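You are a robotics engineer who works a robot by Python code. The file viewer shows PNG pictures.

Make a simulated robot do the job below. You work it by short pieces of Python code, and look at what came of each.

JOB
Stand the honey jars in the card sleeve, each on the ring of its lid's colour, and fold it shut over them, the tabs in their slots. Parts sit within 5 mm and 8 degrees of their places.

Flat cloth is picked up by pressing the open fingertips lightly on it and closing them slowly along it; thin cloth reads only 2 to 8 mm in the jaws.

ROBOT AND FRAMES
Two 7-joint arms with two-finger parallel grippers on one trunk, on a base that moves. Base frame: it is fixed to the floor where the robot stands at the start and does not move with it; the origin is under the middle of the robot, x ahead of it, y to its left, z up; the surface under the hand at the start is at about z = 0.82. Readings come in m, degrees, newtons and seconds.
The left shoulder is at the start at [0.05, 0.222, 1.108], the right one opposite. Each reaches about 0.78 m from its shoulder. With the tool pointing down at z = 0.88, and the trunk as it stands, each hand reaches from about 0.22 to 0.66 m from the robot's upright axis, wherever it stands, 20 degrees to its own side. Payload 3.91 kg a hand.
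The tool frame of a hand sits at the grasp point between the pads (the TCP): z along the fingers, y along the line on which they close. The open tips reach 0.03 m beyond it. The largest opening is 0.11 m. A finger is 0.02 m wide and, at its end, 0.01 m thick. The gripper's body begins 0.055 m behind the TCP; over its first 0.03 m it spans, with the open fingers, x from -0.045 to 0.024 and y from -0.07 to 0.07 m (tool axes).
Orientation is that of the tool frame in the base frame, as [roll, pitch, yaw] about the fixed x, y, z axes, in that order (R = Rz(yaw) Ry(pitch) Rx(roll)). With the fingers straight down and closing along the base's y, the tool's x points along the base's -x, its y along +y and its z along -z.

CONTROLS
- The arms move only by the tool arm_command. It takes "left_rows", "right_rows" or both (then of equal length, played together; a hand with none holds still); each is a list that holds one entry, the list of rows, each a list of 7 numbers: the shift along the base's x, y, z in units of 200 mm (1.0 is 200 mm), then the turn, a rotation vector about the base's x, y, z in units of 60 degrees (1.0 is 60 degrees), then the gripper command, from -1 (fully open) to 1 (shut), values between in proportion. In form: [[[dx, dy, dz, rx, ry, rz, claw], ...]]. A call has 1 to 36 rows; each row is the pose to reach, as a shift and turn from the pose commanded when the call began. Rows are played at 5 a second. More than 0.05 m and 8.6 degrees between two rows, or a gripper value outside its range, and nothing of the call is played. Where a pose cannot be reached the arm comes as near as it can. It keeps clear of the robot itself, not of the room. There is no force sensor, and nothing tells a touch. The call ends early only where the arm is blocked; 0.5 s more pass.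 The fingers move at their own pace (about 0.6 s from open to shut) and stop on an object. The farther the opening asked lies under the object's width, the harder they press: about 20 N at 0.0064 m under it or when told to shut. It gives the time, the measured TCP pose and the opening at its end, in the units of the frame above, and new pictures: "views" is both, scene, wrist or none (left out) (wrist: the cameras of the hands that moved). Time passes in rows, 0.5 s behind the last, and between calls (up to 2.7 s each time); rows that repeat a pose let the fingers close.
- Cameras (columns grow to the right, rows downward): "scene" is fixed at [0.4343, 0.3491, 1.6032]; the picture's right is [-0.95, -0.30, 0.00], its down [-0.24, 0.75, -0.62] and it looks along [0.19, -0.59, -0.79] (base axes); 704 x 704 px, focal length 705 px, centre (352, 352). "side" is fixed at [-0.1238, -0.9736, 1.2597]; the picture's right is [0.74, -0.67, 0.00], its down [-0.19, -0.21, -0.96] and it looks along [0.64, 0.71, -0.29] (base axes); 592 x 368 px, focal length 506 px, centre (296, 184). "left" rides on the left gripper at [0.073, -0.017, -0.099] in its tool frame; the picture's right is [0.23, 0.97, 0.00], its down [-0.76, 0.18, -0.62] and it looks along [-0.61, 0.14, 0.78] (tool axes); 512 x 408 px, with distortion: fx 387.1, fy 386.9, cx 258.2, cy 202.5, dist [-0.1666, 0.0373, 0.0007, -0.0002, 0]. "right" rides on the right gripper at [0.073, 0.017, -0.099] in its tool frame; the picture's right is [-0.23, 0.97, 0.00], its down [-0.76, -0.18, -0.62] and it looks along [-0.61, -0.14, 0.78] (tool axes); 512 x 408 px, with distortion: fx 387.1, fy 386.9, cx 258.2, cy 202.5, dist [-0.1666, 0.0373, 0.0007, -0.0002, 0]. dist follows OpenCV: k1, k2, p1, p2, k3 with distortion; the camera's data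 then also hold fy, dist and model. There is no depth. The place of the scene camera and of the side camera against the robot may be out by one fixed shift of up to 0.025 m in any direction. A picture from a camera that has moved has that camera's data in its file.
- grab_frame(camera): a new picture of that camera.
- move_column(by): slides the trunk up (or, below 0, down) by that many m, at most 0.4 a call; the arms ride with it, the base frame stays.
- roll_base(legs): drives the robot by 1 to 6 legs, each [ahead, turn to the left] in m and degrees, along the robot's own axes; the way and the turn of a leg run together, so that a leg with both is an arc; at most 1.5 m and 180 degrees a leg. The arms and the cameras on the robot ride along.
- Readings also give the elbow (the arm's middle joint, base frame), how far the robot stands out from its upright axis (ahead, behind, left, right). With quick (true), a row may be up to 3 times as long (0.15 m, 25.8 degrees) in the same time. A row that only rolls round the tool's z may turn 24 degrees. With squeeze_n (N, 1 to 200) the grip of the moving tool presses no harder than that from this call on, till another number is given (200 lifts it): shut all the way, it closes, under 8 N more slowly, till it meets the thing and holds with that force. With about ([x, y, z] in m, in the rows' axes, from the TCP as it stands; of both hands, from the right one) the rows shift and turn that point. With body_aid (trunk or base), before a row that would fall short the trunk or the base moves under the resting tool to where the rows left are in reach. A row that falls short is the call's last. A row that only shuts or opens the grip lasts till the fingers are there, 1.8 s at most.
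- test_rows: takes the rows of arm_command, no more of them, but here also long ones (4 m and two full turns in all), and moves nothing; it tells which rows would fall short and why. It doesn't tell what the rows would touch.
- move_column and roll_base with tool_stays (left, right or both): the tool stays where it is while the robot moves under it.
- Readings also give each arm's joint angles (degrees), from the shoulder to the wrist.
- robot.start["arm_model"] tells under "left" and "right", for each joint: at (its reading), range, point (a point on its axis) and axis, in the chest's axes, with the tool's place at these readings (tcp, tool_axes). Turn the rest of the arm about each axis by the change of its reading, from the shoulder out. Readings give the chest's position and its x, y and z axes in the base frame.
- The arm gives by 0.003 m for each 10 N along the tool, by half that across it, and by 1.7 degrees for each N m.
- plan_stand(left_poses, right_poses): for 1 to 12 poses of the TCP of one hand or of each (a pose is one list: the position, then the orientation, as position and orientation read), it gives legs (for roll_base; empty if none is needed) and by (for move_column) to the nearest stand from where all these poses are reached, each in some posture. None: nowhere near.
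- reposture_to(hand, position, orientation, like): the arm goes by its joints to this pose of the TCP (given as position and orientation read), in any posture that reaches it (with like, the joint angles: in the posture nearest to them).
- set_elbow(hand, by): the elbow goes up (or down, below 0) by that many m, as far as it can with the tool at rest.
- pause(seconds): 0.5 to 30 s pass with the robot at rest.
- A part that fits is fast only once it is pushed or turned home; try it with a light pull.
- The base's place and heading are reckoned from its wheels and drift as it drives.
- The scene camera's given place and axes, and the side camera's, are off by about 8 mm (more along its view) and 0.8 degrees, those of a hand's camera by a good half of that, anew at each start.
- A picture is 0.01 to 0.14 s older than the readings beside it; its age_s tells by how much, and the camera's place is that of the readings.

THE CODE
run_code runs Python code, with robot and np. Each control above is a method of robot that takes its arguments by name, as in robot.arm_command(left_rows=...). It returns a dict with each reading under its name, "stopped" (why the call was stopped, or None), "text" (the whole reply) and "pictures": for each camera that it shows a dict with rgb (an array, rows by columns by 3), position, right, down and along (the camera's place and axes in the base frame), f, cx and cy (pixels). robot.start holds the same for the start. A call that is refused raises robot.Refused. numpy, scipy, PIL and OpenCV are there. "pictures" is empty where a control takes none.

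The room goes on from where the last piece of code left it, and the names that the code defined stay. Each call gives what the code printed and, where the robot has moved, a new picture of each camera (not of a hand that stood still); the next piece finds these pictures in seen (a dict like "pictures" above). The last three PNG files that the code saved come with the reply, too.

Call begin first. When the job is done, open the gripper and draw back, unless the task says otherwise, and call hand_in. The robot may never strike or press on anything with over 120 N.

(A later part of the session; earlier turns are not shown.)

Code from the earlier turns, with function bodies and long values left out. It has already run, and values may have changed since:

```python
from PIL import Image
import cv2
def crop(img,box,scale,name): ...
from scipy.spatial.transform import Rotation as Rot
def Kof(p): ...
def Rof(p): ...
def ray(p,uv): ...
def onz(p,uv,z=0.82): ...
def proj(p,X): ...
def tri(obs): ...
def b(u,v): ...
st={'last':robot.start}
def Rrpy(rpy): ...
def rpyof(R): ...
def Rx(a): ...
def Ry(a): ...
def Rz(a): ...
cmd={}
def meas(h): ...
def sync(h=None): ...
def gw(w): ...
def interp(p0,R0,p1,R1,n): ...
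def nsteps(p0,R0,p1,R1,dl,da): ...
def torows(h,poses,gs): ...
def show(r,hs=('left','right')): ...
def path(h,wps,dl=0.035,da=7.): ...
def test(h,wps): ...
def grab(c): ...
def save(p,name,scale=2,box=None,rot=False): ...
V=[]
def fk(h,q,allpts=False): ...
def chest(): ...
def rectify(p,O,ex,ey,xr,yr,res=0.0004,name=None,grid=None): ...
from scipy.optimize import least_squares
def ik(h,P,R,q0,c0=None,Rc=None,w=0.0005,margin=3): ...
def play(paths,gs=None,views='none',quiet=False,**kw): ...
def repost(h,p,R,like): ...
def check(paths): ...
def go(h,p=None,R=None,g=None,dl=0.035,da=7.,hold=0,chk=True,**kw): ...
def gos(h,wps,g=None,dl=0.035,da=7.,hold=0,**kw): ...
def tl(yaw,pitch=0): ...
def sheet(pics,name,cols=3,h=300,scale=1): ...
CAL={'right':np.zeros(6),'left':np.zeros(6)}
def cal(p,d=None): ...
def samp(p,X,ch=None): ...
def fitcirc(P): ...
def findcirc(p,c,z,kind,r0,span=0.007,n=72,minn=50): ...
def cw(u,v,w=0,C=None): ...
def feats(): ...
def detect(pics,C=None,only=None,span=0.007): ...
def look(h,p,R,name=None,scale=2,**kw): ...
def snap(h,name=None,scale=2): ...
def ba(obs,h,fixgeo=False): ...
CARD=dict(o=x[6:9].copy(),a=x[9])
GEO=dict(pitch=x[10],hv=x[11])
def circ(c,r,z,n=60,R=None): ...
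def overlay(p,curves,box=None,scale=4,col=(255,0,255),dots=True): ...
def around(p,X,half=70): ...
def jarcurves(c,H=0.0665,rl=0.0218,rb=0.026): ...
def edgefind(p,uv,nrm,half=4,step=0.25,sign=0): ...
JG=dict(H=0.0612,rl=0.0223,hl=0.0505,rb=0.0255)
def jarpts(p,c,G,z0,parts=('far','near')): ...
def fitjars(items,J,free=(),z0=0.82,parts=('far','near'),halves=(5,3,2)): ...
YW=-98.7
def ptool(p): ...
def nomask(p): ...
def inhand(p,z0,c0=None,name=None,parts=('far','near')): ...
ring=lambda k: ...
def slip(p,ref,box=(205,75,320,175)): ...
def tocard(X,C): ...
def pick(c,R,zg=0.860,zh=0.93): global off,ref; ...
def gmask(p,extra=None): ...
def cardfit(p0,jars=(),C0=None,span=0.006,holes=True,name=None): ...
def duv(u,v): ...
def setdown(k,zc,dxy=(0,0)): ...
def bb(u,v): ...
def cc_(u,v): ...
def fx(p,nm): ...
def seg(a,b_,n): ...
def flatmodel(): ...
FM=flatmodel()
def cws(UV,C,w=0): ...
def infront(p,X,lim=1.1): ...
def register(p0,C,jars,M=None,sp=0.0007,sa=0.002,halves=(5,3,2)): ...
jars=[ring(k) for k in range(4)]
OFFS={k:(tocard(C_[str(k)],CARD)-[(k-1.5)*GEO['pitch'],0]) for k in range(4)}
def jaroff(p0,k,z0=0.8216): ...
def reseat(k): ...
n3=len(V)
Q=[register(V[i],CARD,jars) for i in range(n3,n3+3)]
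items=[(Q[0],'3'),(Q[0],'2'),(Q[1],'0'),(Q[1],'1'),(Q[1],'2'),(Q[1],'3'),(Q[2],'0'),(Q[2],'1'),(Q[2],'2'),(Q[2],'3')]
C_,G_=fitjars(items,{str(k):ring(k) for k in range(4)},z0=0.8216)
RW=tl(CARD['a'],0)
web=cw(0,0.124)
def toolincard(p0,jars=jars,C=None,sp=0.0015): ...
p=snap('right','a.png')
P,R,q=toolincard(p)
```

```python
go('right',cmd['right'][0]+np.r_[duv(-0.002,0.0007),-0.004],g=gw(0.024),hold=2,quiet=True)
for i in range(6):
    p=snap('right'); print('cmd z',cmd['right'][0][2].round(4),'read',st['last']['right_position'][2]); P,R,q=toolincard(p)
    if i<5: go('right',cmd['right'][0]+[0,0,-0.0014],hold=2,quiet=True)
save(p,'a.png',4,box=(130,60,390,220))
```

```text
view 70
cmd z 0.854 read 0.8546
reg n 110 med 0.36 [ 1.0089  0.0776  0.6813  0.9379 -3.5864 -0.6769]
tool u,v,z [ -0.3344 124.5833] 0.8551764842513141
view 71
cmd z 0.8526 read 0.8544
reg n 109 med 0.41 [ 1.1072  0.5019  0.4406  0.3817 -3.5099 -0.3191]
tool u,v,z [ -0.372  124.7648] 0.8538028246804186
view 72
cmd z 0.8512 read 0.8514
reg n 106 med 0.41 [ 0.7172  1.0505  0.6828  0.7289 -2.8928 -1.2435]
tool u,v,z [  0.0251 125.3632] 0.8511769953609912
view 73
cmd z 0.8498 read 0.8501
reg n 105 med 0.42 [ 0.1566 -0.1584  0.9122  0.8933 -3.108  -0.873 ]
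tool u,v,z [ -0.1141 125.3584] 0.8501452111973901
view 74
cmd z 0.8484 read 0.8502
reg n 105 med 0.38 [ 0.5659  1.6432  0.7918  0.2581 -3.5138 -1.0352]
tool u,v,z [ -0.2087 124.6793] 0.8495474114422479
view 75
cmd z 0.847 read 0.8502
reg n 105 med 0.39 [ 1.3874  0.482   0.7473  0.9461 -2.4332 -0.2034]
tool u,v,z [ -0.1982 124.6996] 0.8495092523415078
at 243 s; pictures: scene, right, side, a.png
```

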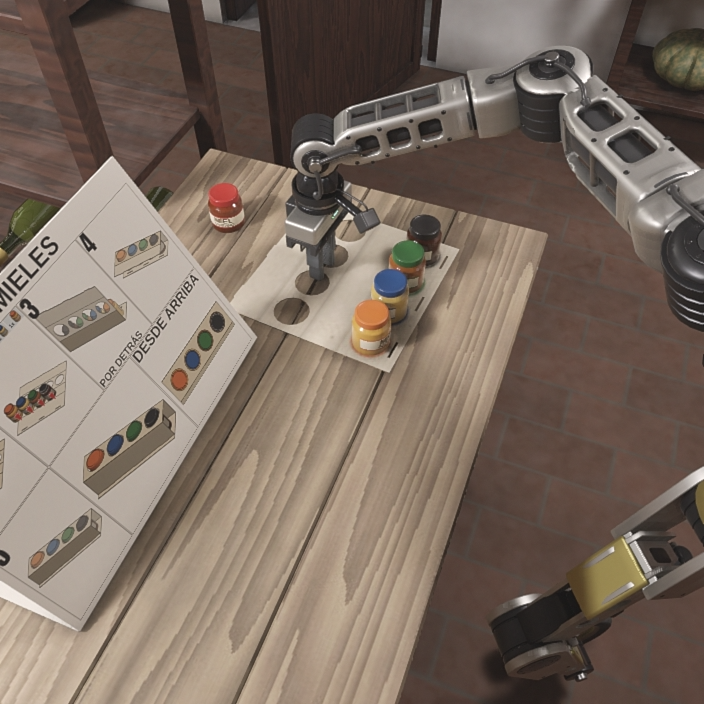

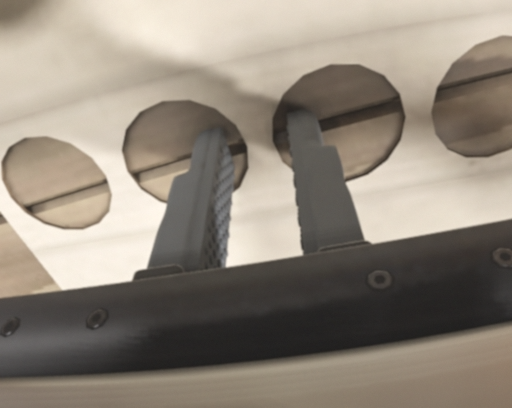

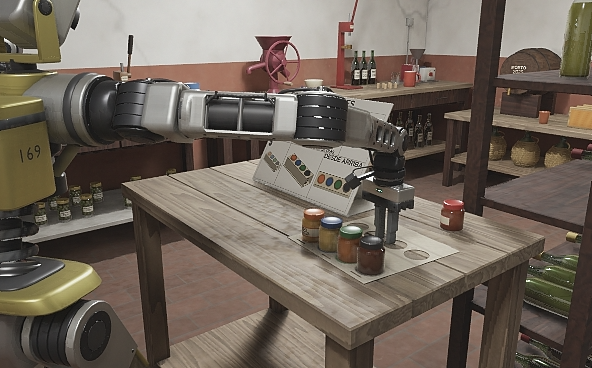

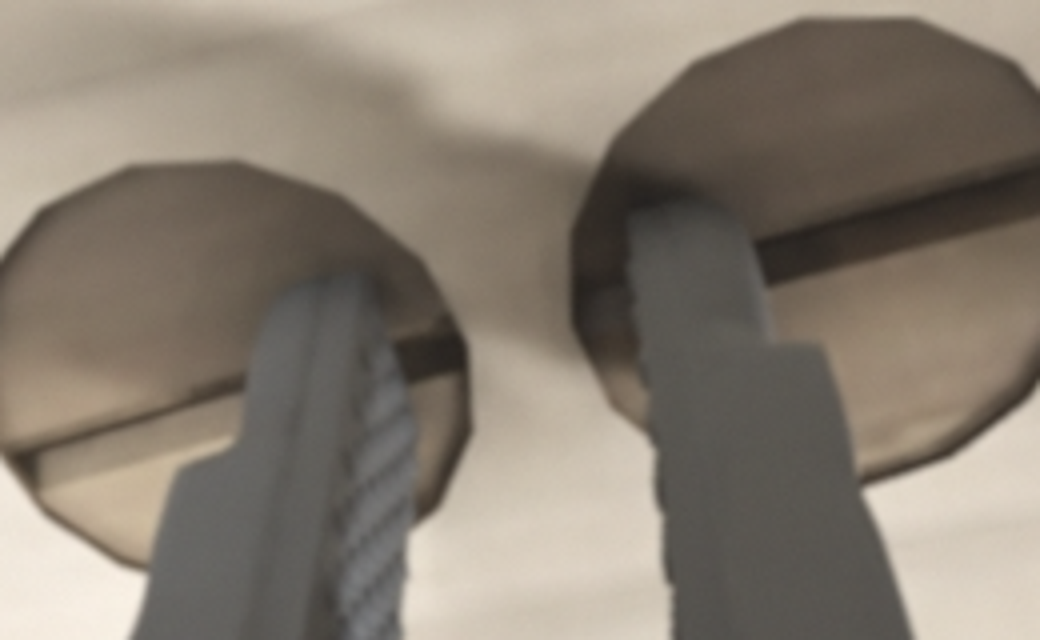

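```python
go('right',np.r_[cmd['right'][0][:2],0.848],hold=1,quiet=True)
for w in (0.0195,0.016,0.012):
    go('right',g=gw(w),hold=3)
pw=snap('right'); save(pw,'a.png',4,box=(130,60,390,220))
U=Rz(CARD['a'])[:,1]
def rotabout(P,R,c,axis,deg):
    Q=Rot.from_rotvec(np.radians(deg)*np.array(axis)).as_matrix(); return c+Q@(P-c),Q@R
Pw,Rw=cmd['right']; Pw=Pw+[0,0,0.001]
H1=cw(0,0.0352,-0.0005)
def webpose(a): return rotabout(Pw,Rw,H1,-U,a)
play({'right':[webpose(a) for a in (0,1,2,3,4,5,5,5)]})
p=snap('right'); save(p,'b.png',4,box=(130,60,390,220))
```

```text
right [0.6934, -0.3288, 0.8502] [-180.0, -0.2, 171.6] w 0.0196 q [63.4, 90.5, -80.7, 75.8, -85.3, 73.4, -153.3] err [-0.7477  0.8021  2.2   ]
right [0.6943, -0.3287, 0.8496] [-180.0, -0.2, 171.6] w 0.0158 q [63.4, 90.4, -80.7, 75.6, -85.4, 73.5, -153.3] err [0.1523 0.9021 1.6   ]
right [0.694, -0.3288, 0.8496] [-180.0, -0.2, 171.5] w 0.0136 q [63.4, 90.5, -80.7, 75.8, -85.4, 73.4, -153.3] err [-0.1477  0.8021  1.6   ]
view 76
right [0.6904, -0.3286, 0.8571] [179.8, 4.7, 171.4] w 0.0135 q [63.1, 94.4, -80.7, 82.2, -87.8, 68.8, -149.7] err [-1.0085  0.5817  0.4057]
view 77
at 248 s; pictures: scene, right, side, a.png, b.png
```

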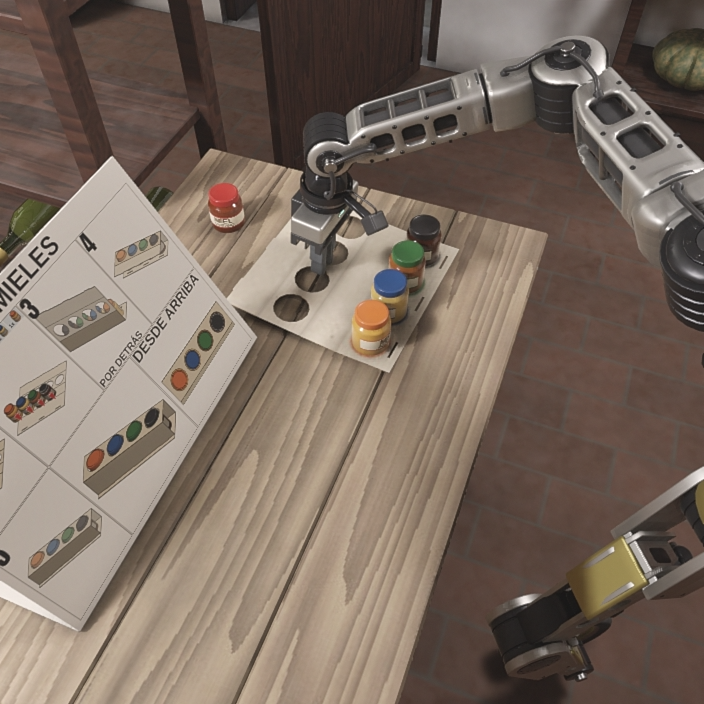

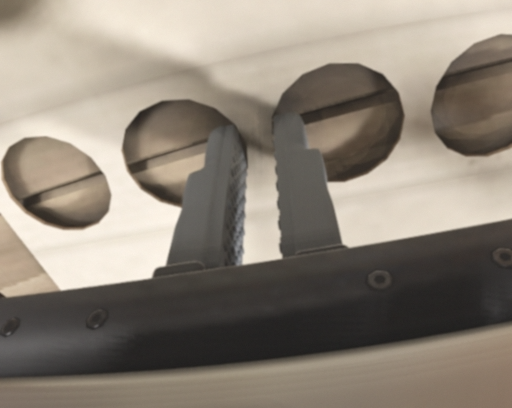

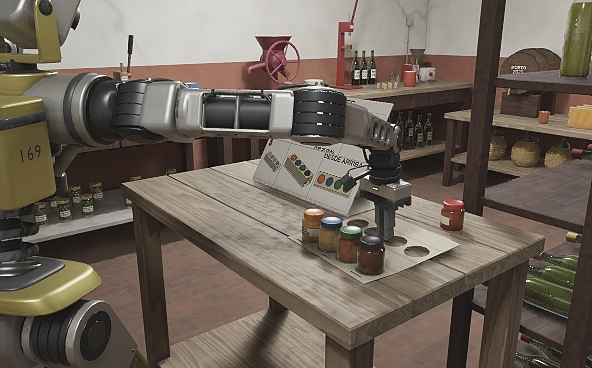

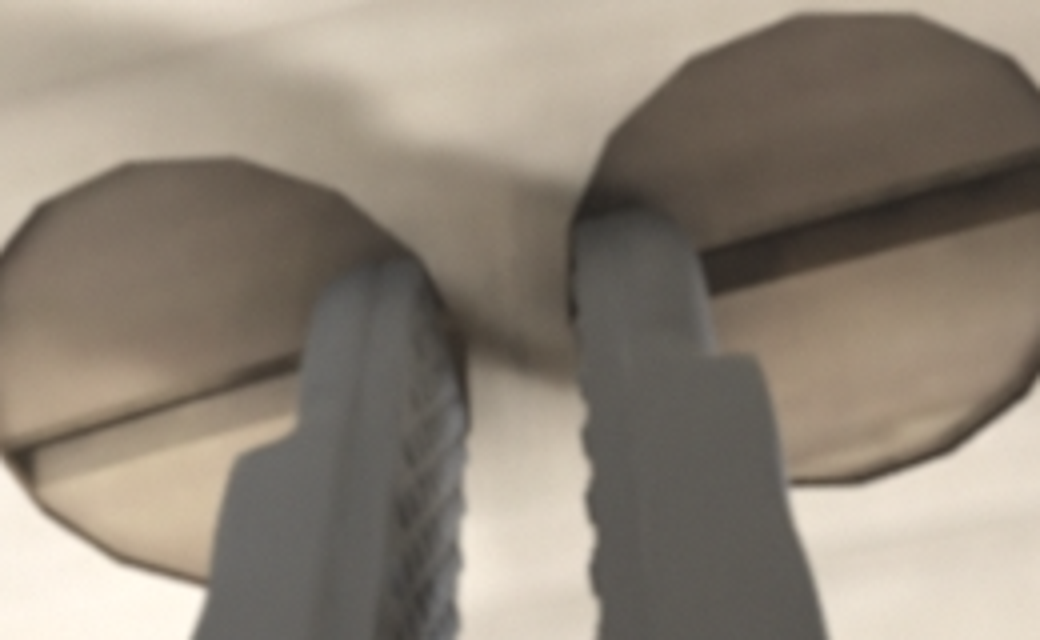

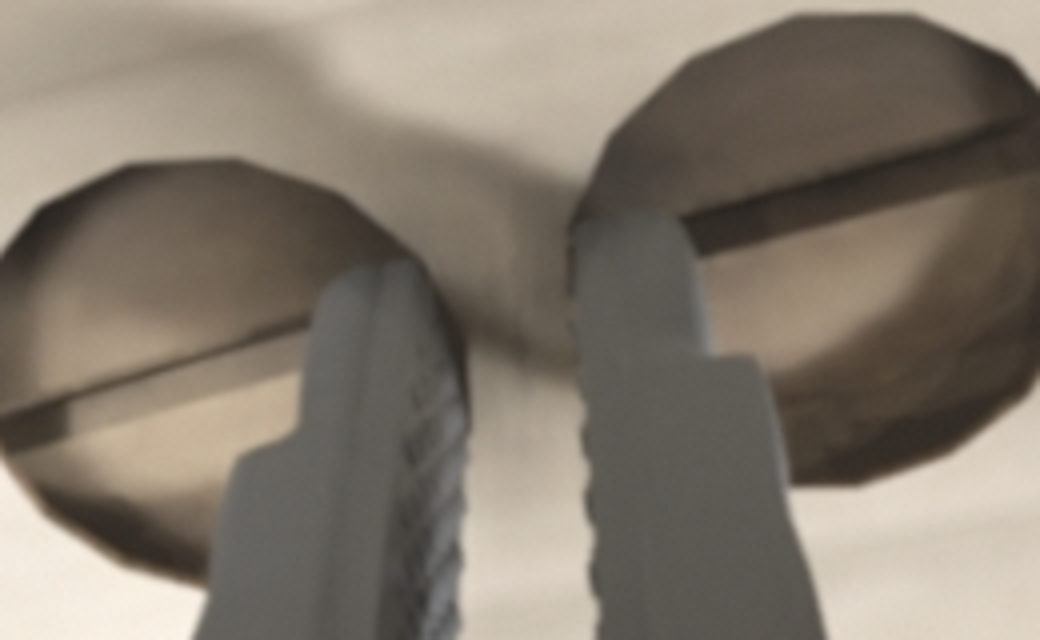

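```python
P_=[webpose(a) for a in np.arange(7,25.1,2)]; check({'right':P_}); play({'right':P_+P_[-1:]*2})
p=snap('right'); print(st['last']['right_gripper_width'])
assert st['last']['right_gripper_width']>0.0128
P_=[webpose(a) for a in np.arange(27,45.1,2)]; check({'right':P_}); play({'right':P_+P_[-1:]*2})
p=snap('right')
def fixed(name='f.png'):
    a=grab('scene');b_=grab('side')
    i1=Image.fromarray(a['rgb']).crop((220,150,500,400)).resize((840,750),Image.BICUBIC)
    i2=Image.fromarray(b_['rgb']).crop((280,150,448,300)).resize((840,750),Image.BICUBIC)
    Image.fromarray(np.hstack([np.array(i1),np.array(i2)])).save(name); return fx(a,'scene'),fx(b_,'side')
F=fixed()
```

```text
right [0.6744, -0.3261, 0.8842] [179.6, 25.2, 171.0] w 0.0135 q [66.6, 108.0, -86.9, 105.2, -107.8, 51.2, -130.6] err [ 0.1908  0.442  -0.0113]
view 78
0.0135
right [0.6469, -0.3209, 0.9053] [179.8, 45.0, 171.0] w 0.0134 q [72.1, 118.3, -97.8, 122.7, -145.2, 43.2, -102.0] err [-1.8447  1.7339  1.1825]
view 79
at 253 s; pictures: scene, right, side, f.png
```

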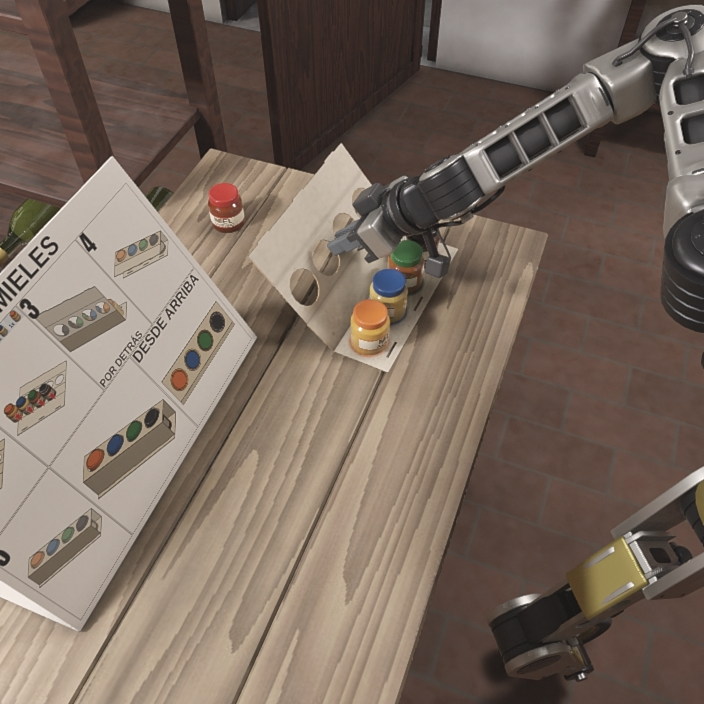

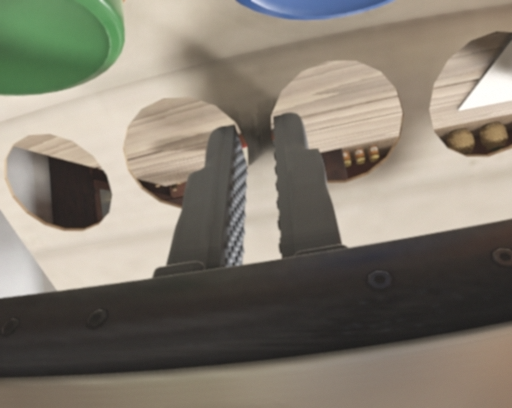

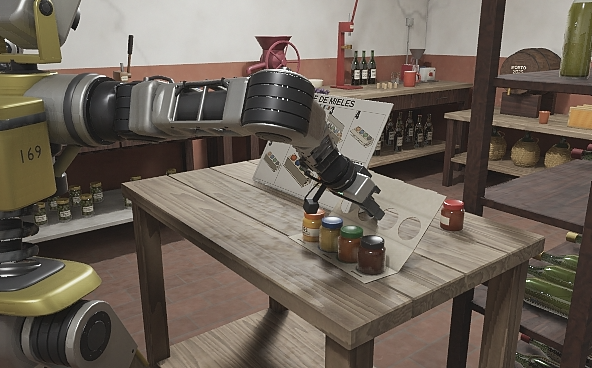

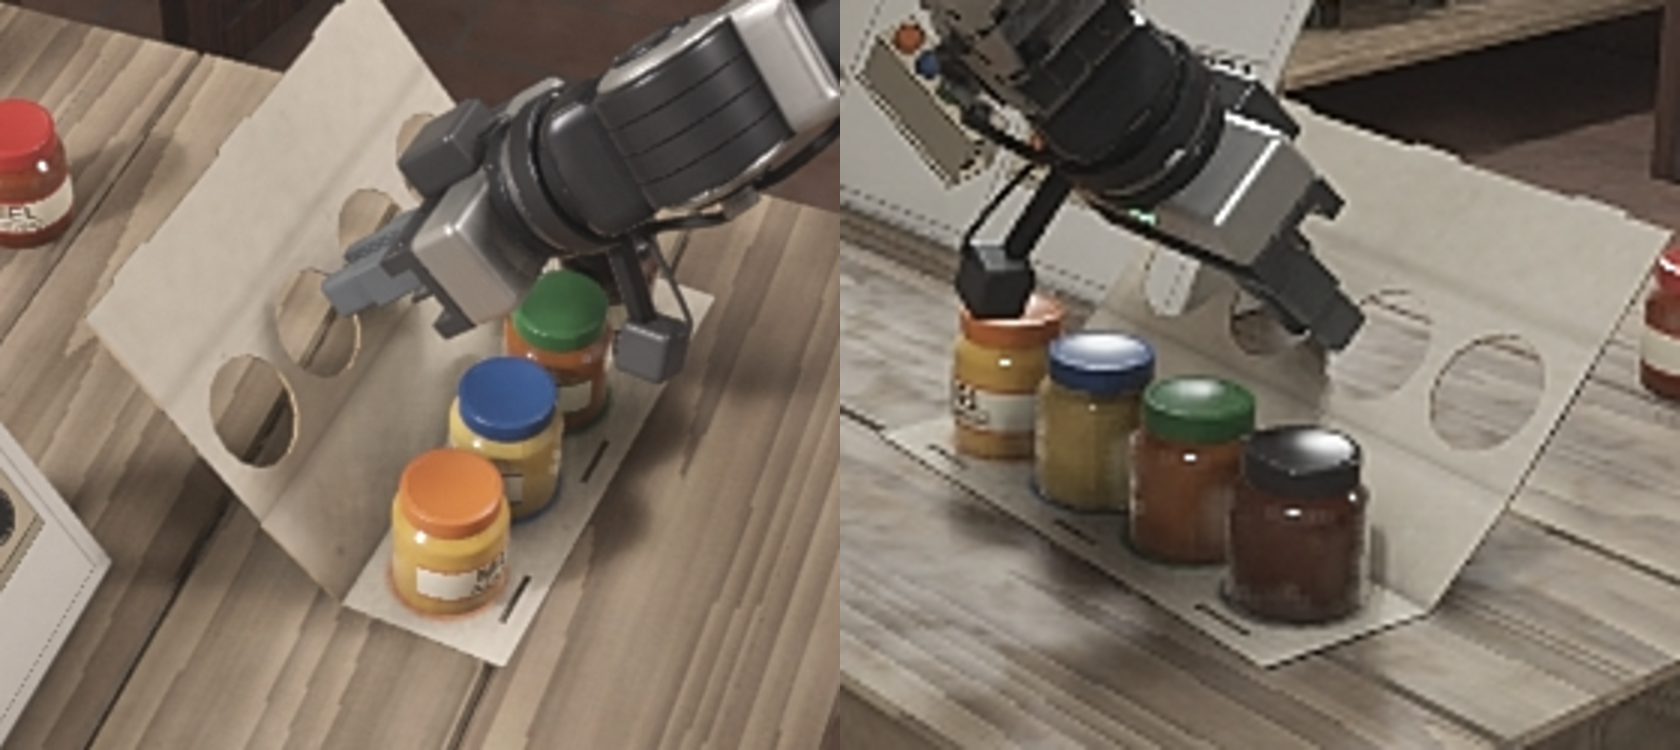

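```python
go('right',g=gw(0.022),hold=4)
P,R=cmd['right']
go('right',P-R[:,2]*0.02+[0,0,0.02],dl=0.01,hold=2)
F=fixed()
```

```text
right [0.6478, -0.3212, 0.9053] [179.8, 45.0, 171.0] w 0.0224 q [72.0, 118.3, -97.6, 122.7, -144.9, 43.3, -102.2] err [-0.9447  1.4339  1.1825]
right [0.6356, -0.3191, 0.94] [179.8, 44.8, 171.2] w 0.0224 q [70.0, 122.8, -90.3, 127.1, -137.7, 45.7, -107.0] err [0.8337 1.3886 1.7404]
at 256 s; pictures: scene, right, side, f.png
```

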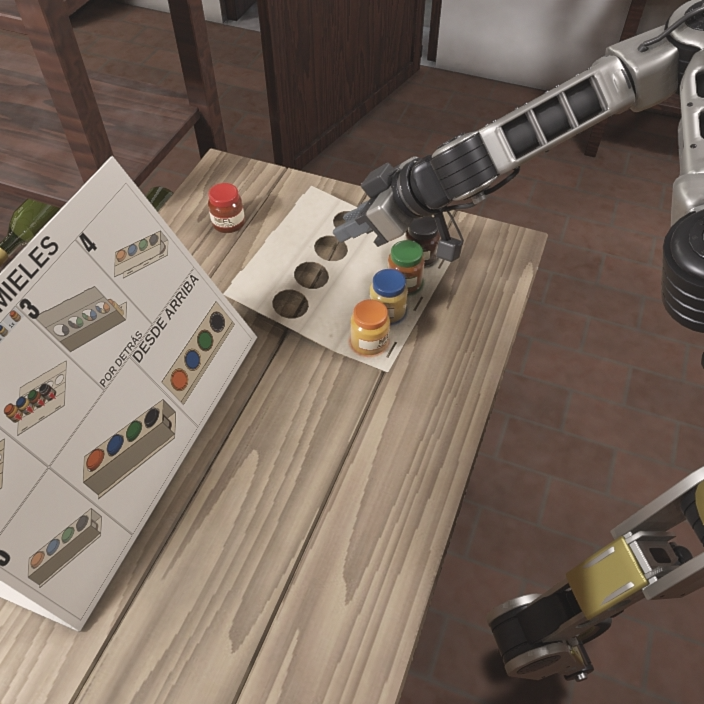

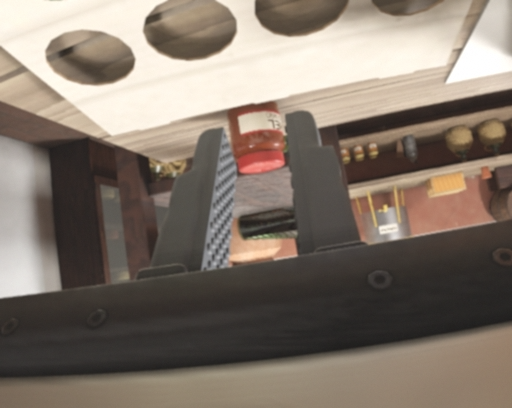

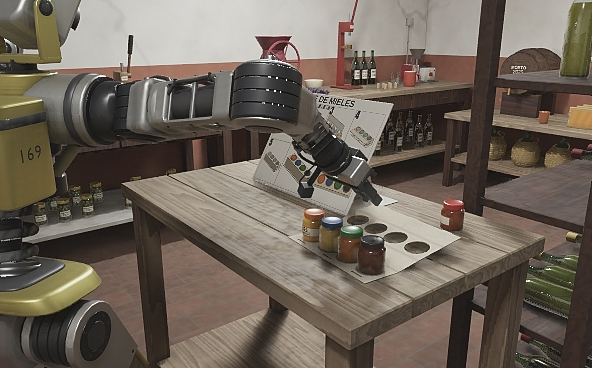

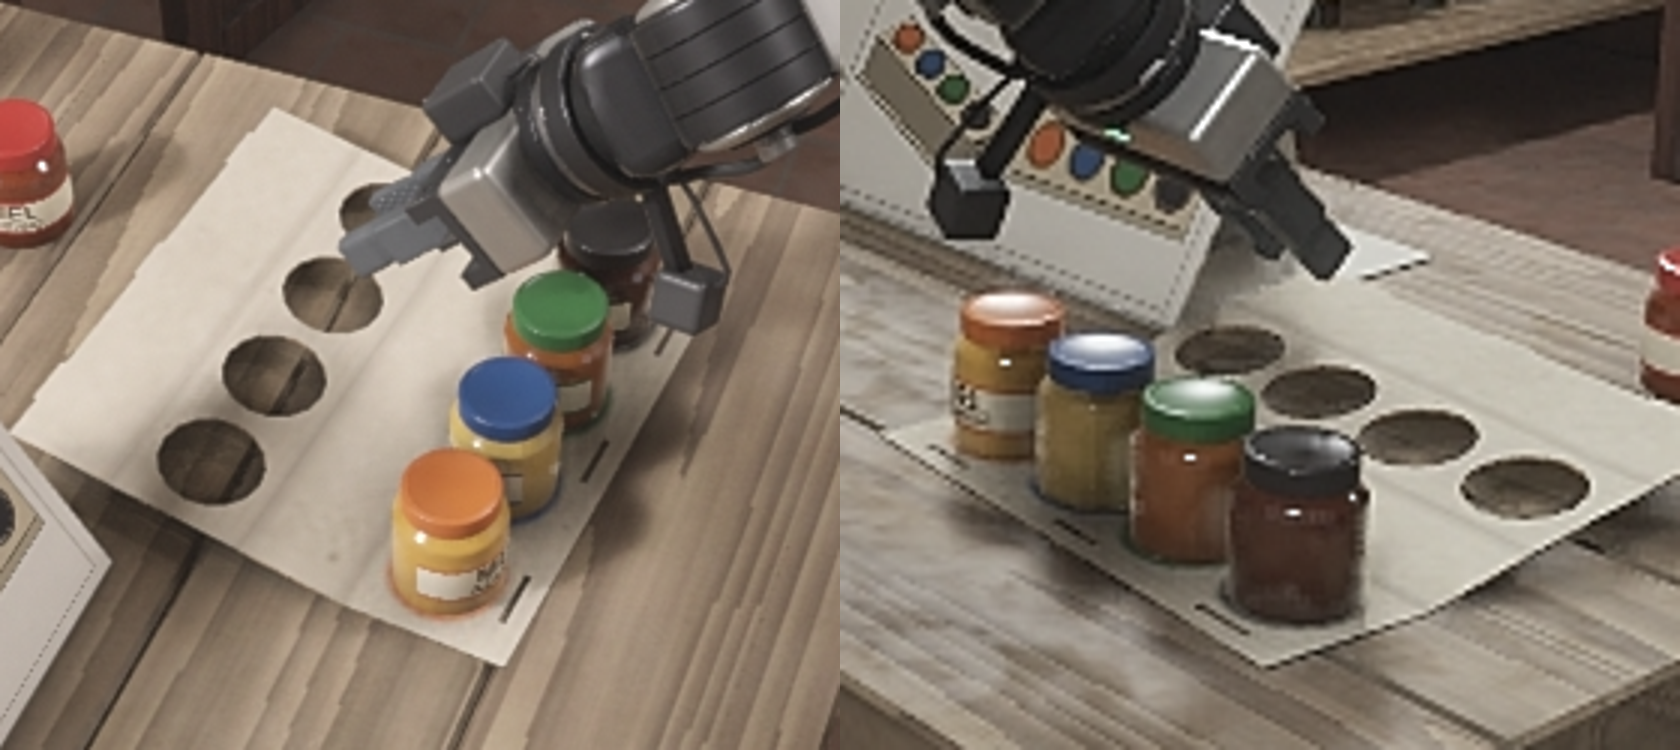

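```python
CV=[0.0352,0.0897,0.1585]   # creases in flat v
def panelframes(th,CV=CV):
    # returns for each panel (origin v,w ; angle ; flat v of origin)
    out=[(np.array([0.,0.]),0.,0.)]; o=np.array([CV[0],0.]); a=0
    for i in range(3):
        a+=th[i]; out.append((o.copy(),a,CV[i]))
        if i<2: o=o+(CV[i+1]-CV[i])*np.array([np.cos(np.radians(a)),np.sin(np.radians(a))])
    return out
def fold(UV,S,n=0.):
    # S: dict(o,a,th); n: offset along the printed side's normal, from the mid sheet
    UV=np.atleast_2d(UV); PF=panelframes(S['th']); k=np.searchsorted(CV,UV[:,1]); vw=np.zeros((len(UV),2))
    for i,(o,a,v0) in enumerate(PF):
        m=k==i; ca,sa=np.cos(np.radians(a)),np.sin(np.radians(a))
        vw[m]=o+np.outer(UV[m,1]-v0,[ca,sa])+n*np.array([-sa,ca])
    return S['o']+np.c_[vw[:,0],UV[:,0],vw[:,1]-0.0005]@Rz(S['a']).T
def visible(cam,X,S,jars=True):
    D=cam-X; L=np.linalg.norm(D,axis=1); D=D/L[:,None]; vis=np.ones(len(X),bool)
    R=Rz(S['a']); Xl=(X-S['o'])@R+[0,0,0.0005]; Dl=D@R
    lims=[(-0.0457,CV[0]),(CV[0],CV[1]),(CV[1],CV[2]),(CV[2],0.212)]
    for (o,a,v0),(lo,hi) in zip(panelframes(S['th']),lims):
        e=np.array([np.cos(np.radians(a)),0,np.sin(np.radians(a))]);n=np.array([-e[2],0,e[0]]);O=np.array([o[0],0,o[1]])
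        t=((O-Xl)@n)/(Dl@n+1e-12); H=Xl+Dl*t[:,None]; v=(H-O)@e+v0
        vis&=~((t>0.004)&(t<L)&(v>lo-0.001)&(v<hi+0.001)&(np.abs(H[:,1])<0.131))
    if jars:
        for k in range(4):
            c=np.array([0,(k-1.5)*0.0618])
            for z,r in ((0.003,0.0275),(0.015,0.0275),(0.03,0.0275),(0.045,0.0275),(0.052,0.0238),(0.057,0.0238),(0.0625,0.0238)):
                t=(z-Xl[:,2])/(Dl[:,2]+1e-12); H=Xl[:,:2]+Dl[:,:2]*t[:,None]
                vis&=~((t>0)&(np.linalg.norm(H-c,axis=1)<r))
    return vis
def prep(p):
    if p.get('hand') in ('left','right') and 'mask' not in p:
        q=cal(p); q['mask']=gmask(p); return q
    return p
def fitcard(pics,S0,halves=(6,4,2.5),M=None,name=None,prior=(0.01,0.01,3,20,20,20),wts=None,sc_=2):
    M=FM if M is None else M
    pics=[prep(p) for p in pics]; x0=np.r_[S0['o'][:2],S0['a'],S0['th']]; x=x0.copy()
    un=lambda x: dict(o=np.r_[x[:2],S0['o'][2]],a=x[2],th=x[3:6].copy())
    wts=wts or [1 if p['hand'] in('left','right') else 0.6 for p in pics]
    for half in halves:
        S=un(x);E=[];X=fold(M[:,:2],S);X2=fold(M[:,:2]+M[:,2:]*1e-4,S)
        for p in pics:
            k=infront(p,X)&visible(p['position'],X,S)
            if k.sum()<1: E.append(None);continue
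            uv=proj(p,X[k]);t=proj(p,X2[k])-uv;t/=np.linalg.norm(t,axis=1)[:,None];n=np.c_[t[:,1],-t[:,0]]
            e,ok=edgefind(p,uv,n,half if p['hand'] in('left','right') else max(2,half*0.6));E.append((np.where(k)[0][ok],e[ok],n[ok]))
        def f(x):
            X=fold(M[:,:2],un(x))
            return np.concatenate([((proj(p,X[e[0]])-e[1])*e[2]).sum(1)*w/0.5 for p,e,w in zip(pics,E,wts) if e is not None and len(e[0])]+[(x-x0)/np.array(prior)])
        s_=least_squares(f,x,loss='cauchy',x_scale=[.001,.001,.3,1,1,1]);x=s_.x
    S=un(x);print('card',x,'n',[0 if e is None else len(e[0]) for e in E],'med px',np.median(np.abs(s_.fun[:-6]*0.5)).round(2))
    if name: drawcard(pics,S,name,M)
    return S
def drawcard(pics,S,name,M=None):
    M=FM if M is None else M
    X=fold(M[:,:2],S); ims=[]
    for p in pics:
        p=prep(p); k=infront(p,X)&visible(p['position'],X,S)
        if p['hand']=='scene': im=overlay(p,[X[k]],(200,150,500,390),2.56)
        elif p['hand']=='side': im=overlay(p,[X[k]],(275,150,475,310),3.84)
        else: im=overlay(p,[X[k]] if k.any() else [],(0,0,512,408),1.5)
        ims.append(cv2.resize(im,(768,612)))
    if len(ims)%2: ims.append(ims[0]*0)
    Image.fromarray(np.vstack([np.hstack(ims[i:i+2]) for i in range(0,len(ims),2)])).save(name)
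gos('right',[((0.64,-0.32,0.97),tl(-9,-20)),((0.66,-0.32,0.99),tl(-9,3))],hold=3,g=-1.)
pa=snap('right'); F=fixed()
S=fitcard([pa,*F],dict(o=CARD['o']+[0.001,0,0],a=CARD['a']-0.3,th=[9,0,0]),name='a.png')
```

```text
right [0.6592, -0.3182, 0.9924] [180.0, -3.0, 171.0] w 0.11 q [63.1, 97.7, -57.6, 86.1, -85.3, 98.5, -147.7] err [-0.8  1.8  2.4]
view 80
card [ 0.573  -0.3096 -8.6563 12.1887 -3.6804  1.5256] n [163, 269, 260] med px 0.18
at 258 s; pictures: scene, right, side, f.png, a.png
```

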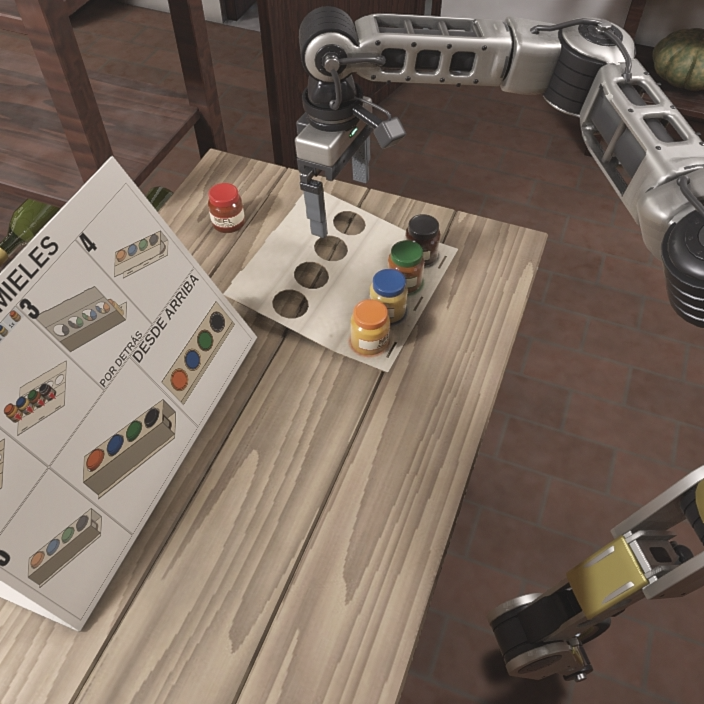

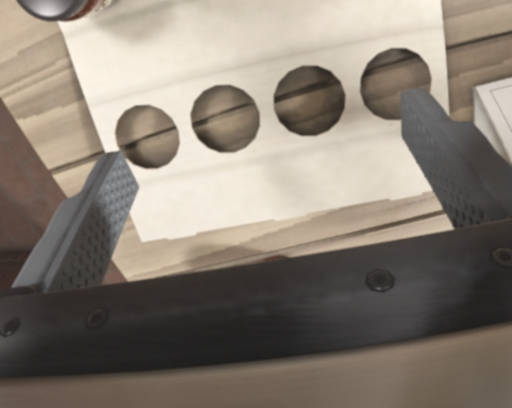

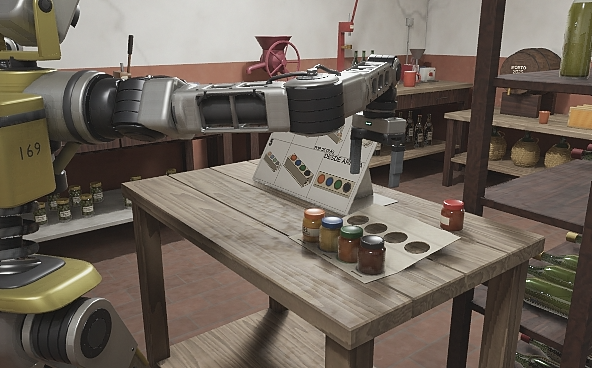

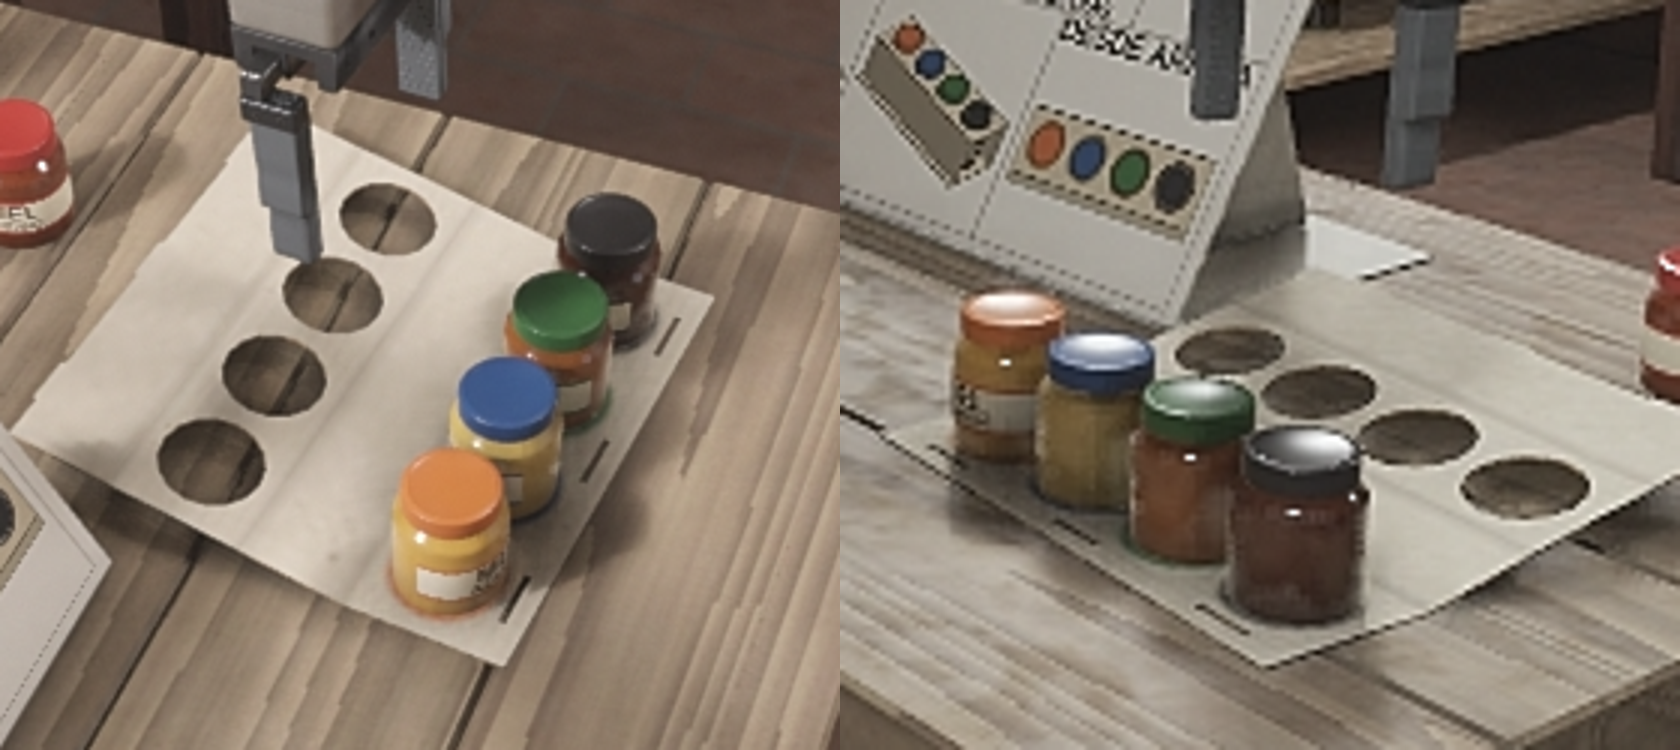

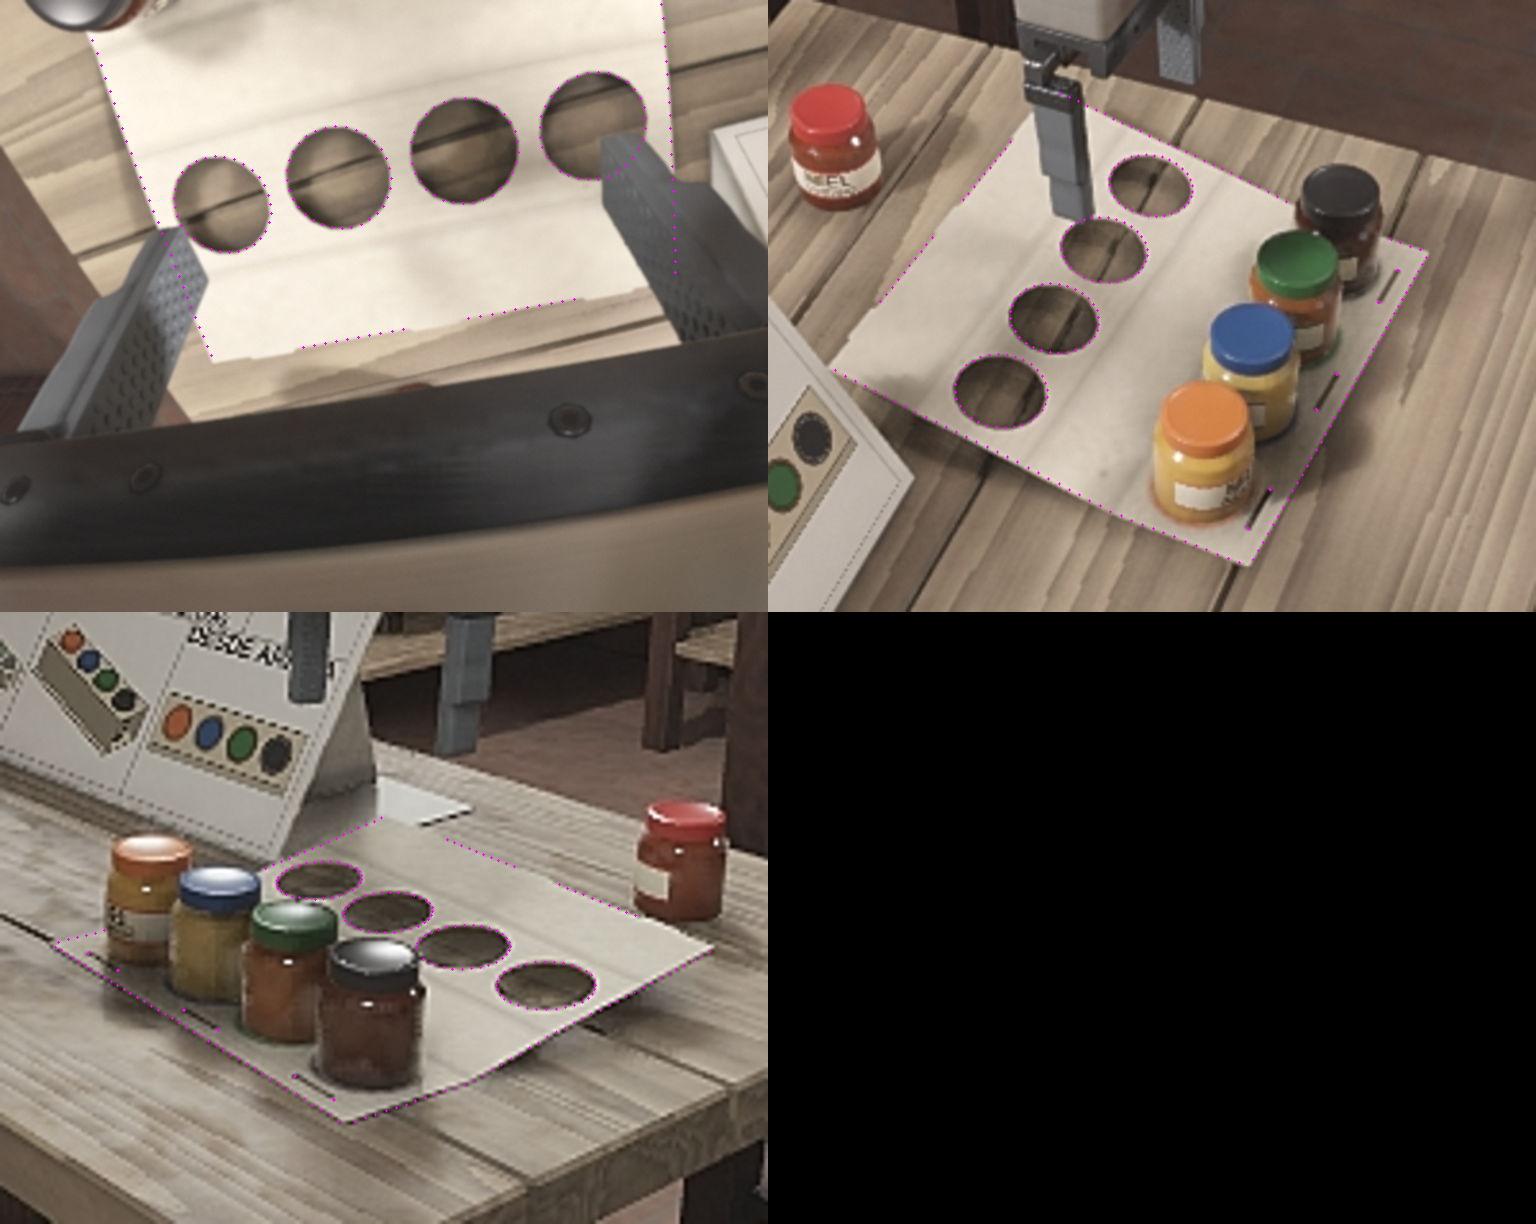

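```python
U=Rz(S['a'])[:,1]
web=fold([(0,0.124)],S)[0]; H1=fold([(0,CV[0])],S)[0]
Rw=tl(S['a'],18); Pw=web-Rw[:,2]*(0.030-0.009)
print(web,Pw)
arc=[webpose(a) for a in np.arange(0,73,3)]
r=robot.test_rows(right_rows=[torows('right',[(Pw-Rw[:,2]*0.04,Rw)]+arc,[-1]*(len(arc)+1))]); print(r['text'])
q=st['last']['right_joint angles']
for P,R in arc[::3]:
    q,e,a=ik('right',P,R,q); print(P,q.round(0),round(e,4))
```

```text
[ 0.694  -0.328   0.8377] [ 0.7004 -0.329   0.8577]
every row is in reach
[ 0.7004 -0.329   0.8577] [  57.   75.  -64.   49.  -88.   98. -166.] 0.0
[ 0.6936 -0.328   0.8719] [  54.   85.  -65.   66.  -85.   88. -158.] 0.0
[ 0.6847 -0.3266  0.8848] [  53.   94.  -67.   81.  -85.   77. -151.] 0.0
[ 0.6739 -0.325   0.8962] [  53.  102.  -70.   93.  -89.   66. -145.] 0.0
[ 0.6615 -0.3231  0.9057] [  54.  109.  -73.  104.  -96.   57. -136.] 0.0
[ 0.6477 -0.321   0.9132] [  55.  115.  -78.  114. -108.   48. -125.] 0.0
[ 0.633  -0.3187  0.9184] [  60.  120.  -85.  123. -126.   44. -112.] 0.0
[ 0.6177 -0.3164  0.9212] [  71.  124.  -97.  130. -146.   44. -101.] 0.0
[ 0.6021 -0.314   0.9215] [  98.  133. -117.  135. -161.   49. -108.] 0.0
at 258 s; pictures: scene, side
```

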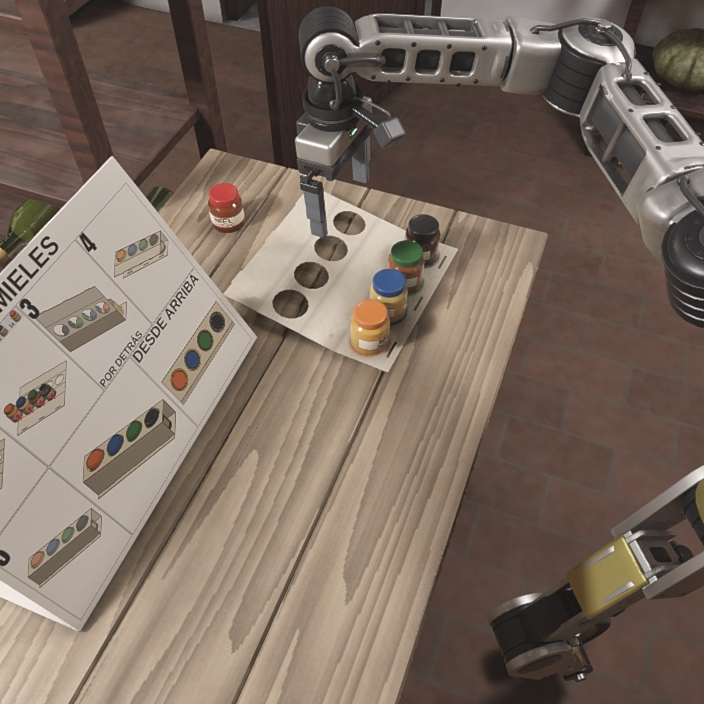

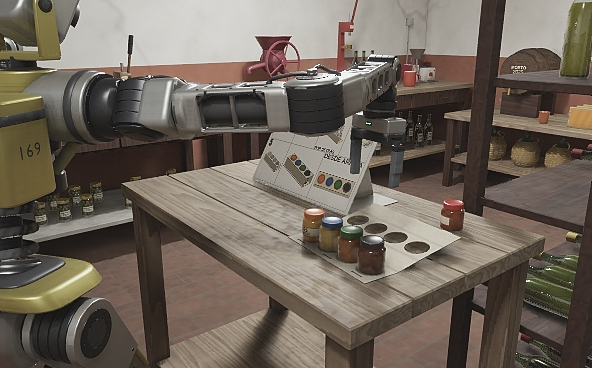

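```python
go('right',Pw-Rw[:,2]*0.04,Rw,g=gw(0.03),hold=2)
go('right',Pw-[0,0,0.001],dl=0.008,hold=3)
p=snap('right'); S2=fitcard([p],S,prior=(0.003,0.003,0.3,1,1,1))
P,R=ptool(p); tip=P+R[:,2]*0.021; d=Rz(S2['a']).T@(tip-fold([(0,0.124)],S2)[0]); print('tip-web v,u,w mm',d*1000)
go('right',cmd['right'][0]-Rz(S2['a'])@d,hold=2,quiet=True)
for w in (0.02,0.0165,0.011): go('right',g=gw(w),hold=3,quiet=True)
show(st['last'],['right'])
p=snap('right','a.png'); S2=fitcard([p],S,prior=(0.003,0.003,0.3,1,1,1))
```

```text
right [0.7133, -0.3303, 0.8973] [-180.0, -18.1, 171.4] w 0.0302 q [63.5, 72.4, -59.6, 43.6, -95.3, 105.7, -168.1] err [0.6587 0.5545 1.5932]
right [0.7003, -0.3269, 0.8583] [-179.9, -18.0, 171.4] w 0.0302 q [55.4, 74.5, -60.1, 48.8, -89.7, 99.0, -165.4] err [-0.1214  2.0942  1.6355]
view 81
card [ 0.5716 -0.31   -8.6555 12.0234 -3.1228  1.5256] n [95] med px 0.49
tip-web v,u,w mm [0.5632 1.7263 0.6054]
right [0.699, -0.329, 0.8578] [-179.8, -18.0, 171.3] w 0.0151 q [55.1, 74.6, -60.1, 48.7, -89.6, 98.7, -165.7] err [-0.6049  1.6161  1.7408]
view 82
card [ 0.5724 -0.3083 -8.659  12.4024 -3.1034  1.5256] n [85] med px 0.52
at 266 s; pictures: scene, right, side, a.png
```

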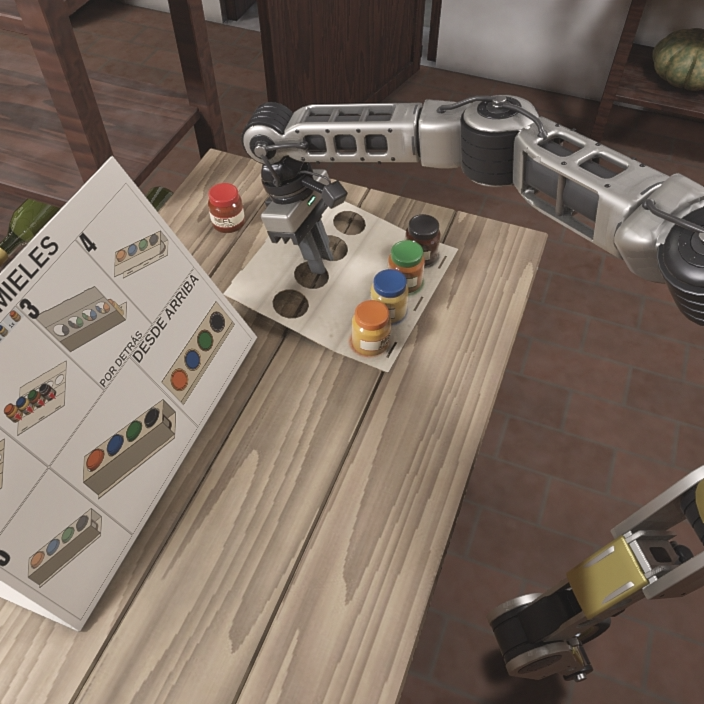

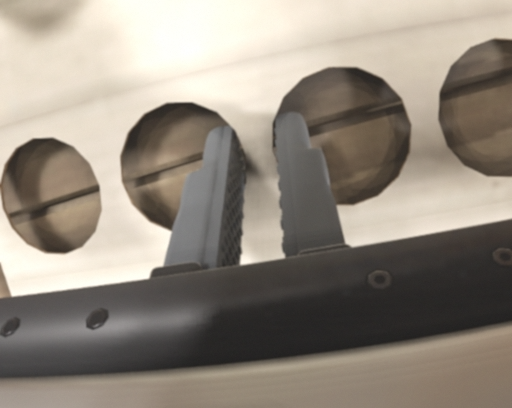

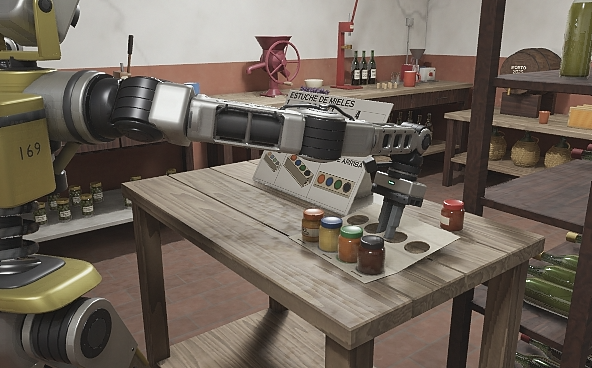

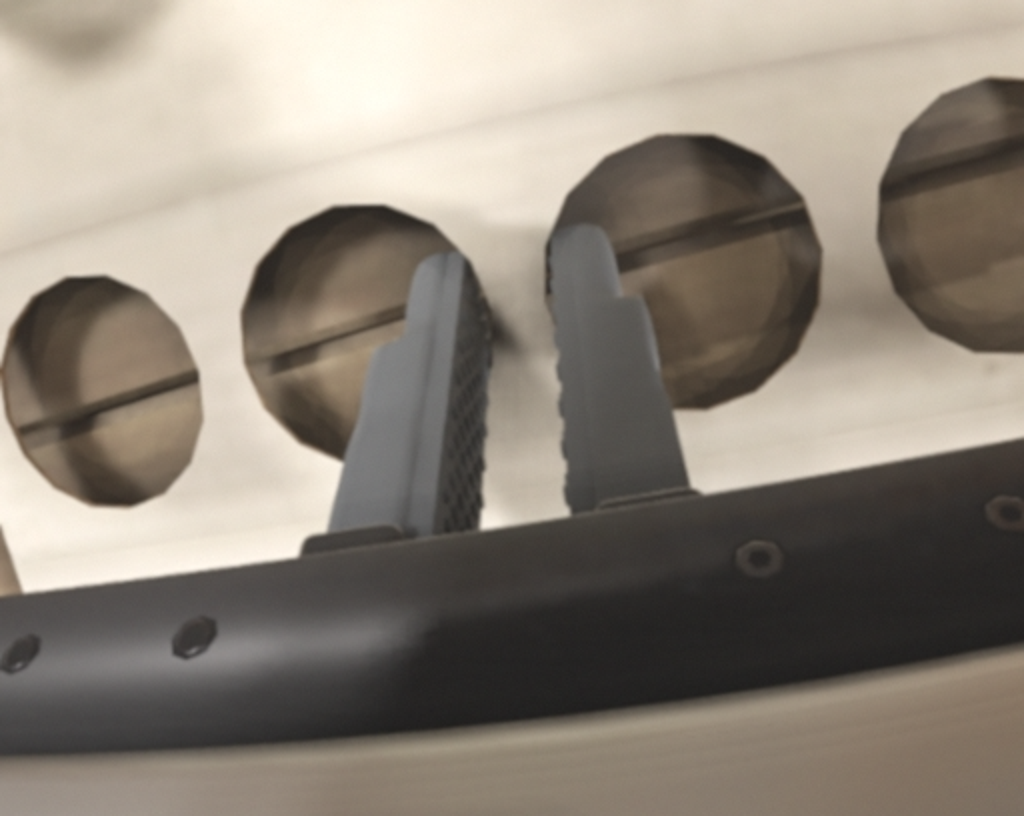

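```python
Pw,Rw=cmd['right']; H1=fold([(0,CV[0])],S)[0]-np.array([-0.0005,0.0015,0.0015])
P_=[webpose(a) for a in np.arange(2,45,2)]; check({'right':P_}); play({'right':P_+P_[-1:]*2})
p=snap('right');F=fixed(); S1=fitcard([p,*F],dict(S,th=S['th']+[44,0,0]))
assert st['last']['right_gripper_width']>0.014 and np.linalg.norm(S1['o']-S['o'])<0.005
P_=[webpose(a) for a in np.arange(45.5,72,1.5)]; check({'right':P_}); play({'right':P_+P_[-1:]*2})
p=snap('right');F=fixed(); S1=fitcard([p,*F],dict(S1,th=S1['th']+[27,0,0]),name='a.png')
```

```text
right [0.6493, -0.3212, 0.9109] [179.8, 26.2, 171.5] w 0.0148 q [47.0, 115.5, -71.8, 113.1, -105.2, 45.6, -125.5] err [0.3635 1.7023 0.8839]
view 83
card [ 0.5706 -0.3083 -8.6936 52.3086  1.9258 -1.8197] n [78, 241, 245] med px 0.31
right [0.6034, -0.315, 0.9212] [180.0, 53.0, 171.4] w 0.0148 q [81.0, 127.5, -109.6, 133.9, -165.4, 45.4, -93.1] err [-0.5271  1.0501  2.3568]
view 84
card [ 0.5709 -0.3092 -8.6197 79.3925  0.5961  0.7043] n [84, 245, 247] med px 0.27
at 275 s; pictures: scene, right, side, f.png, a.png
```

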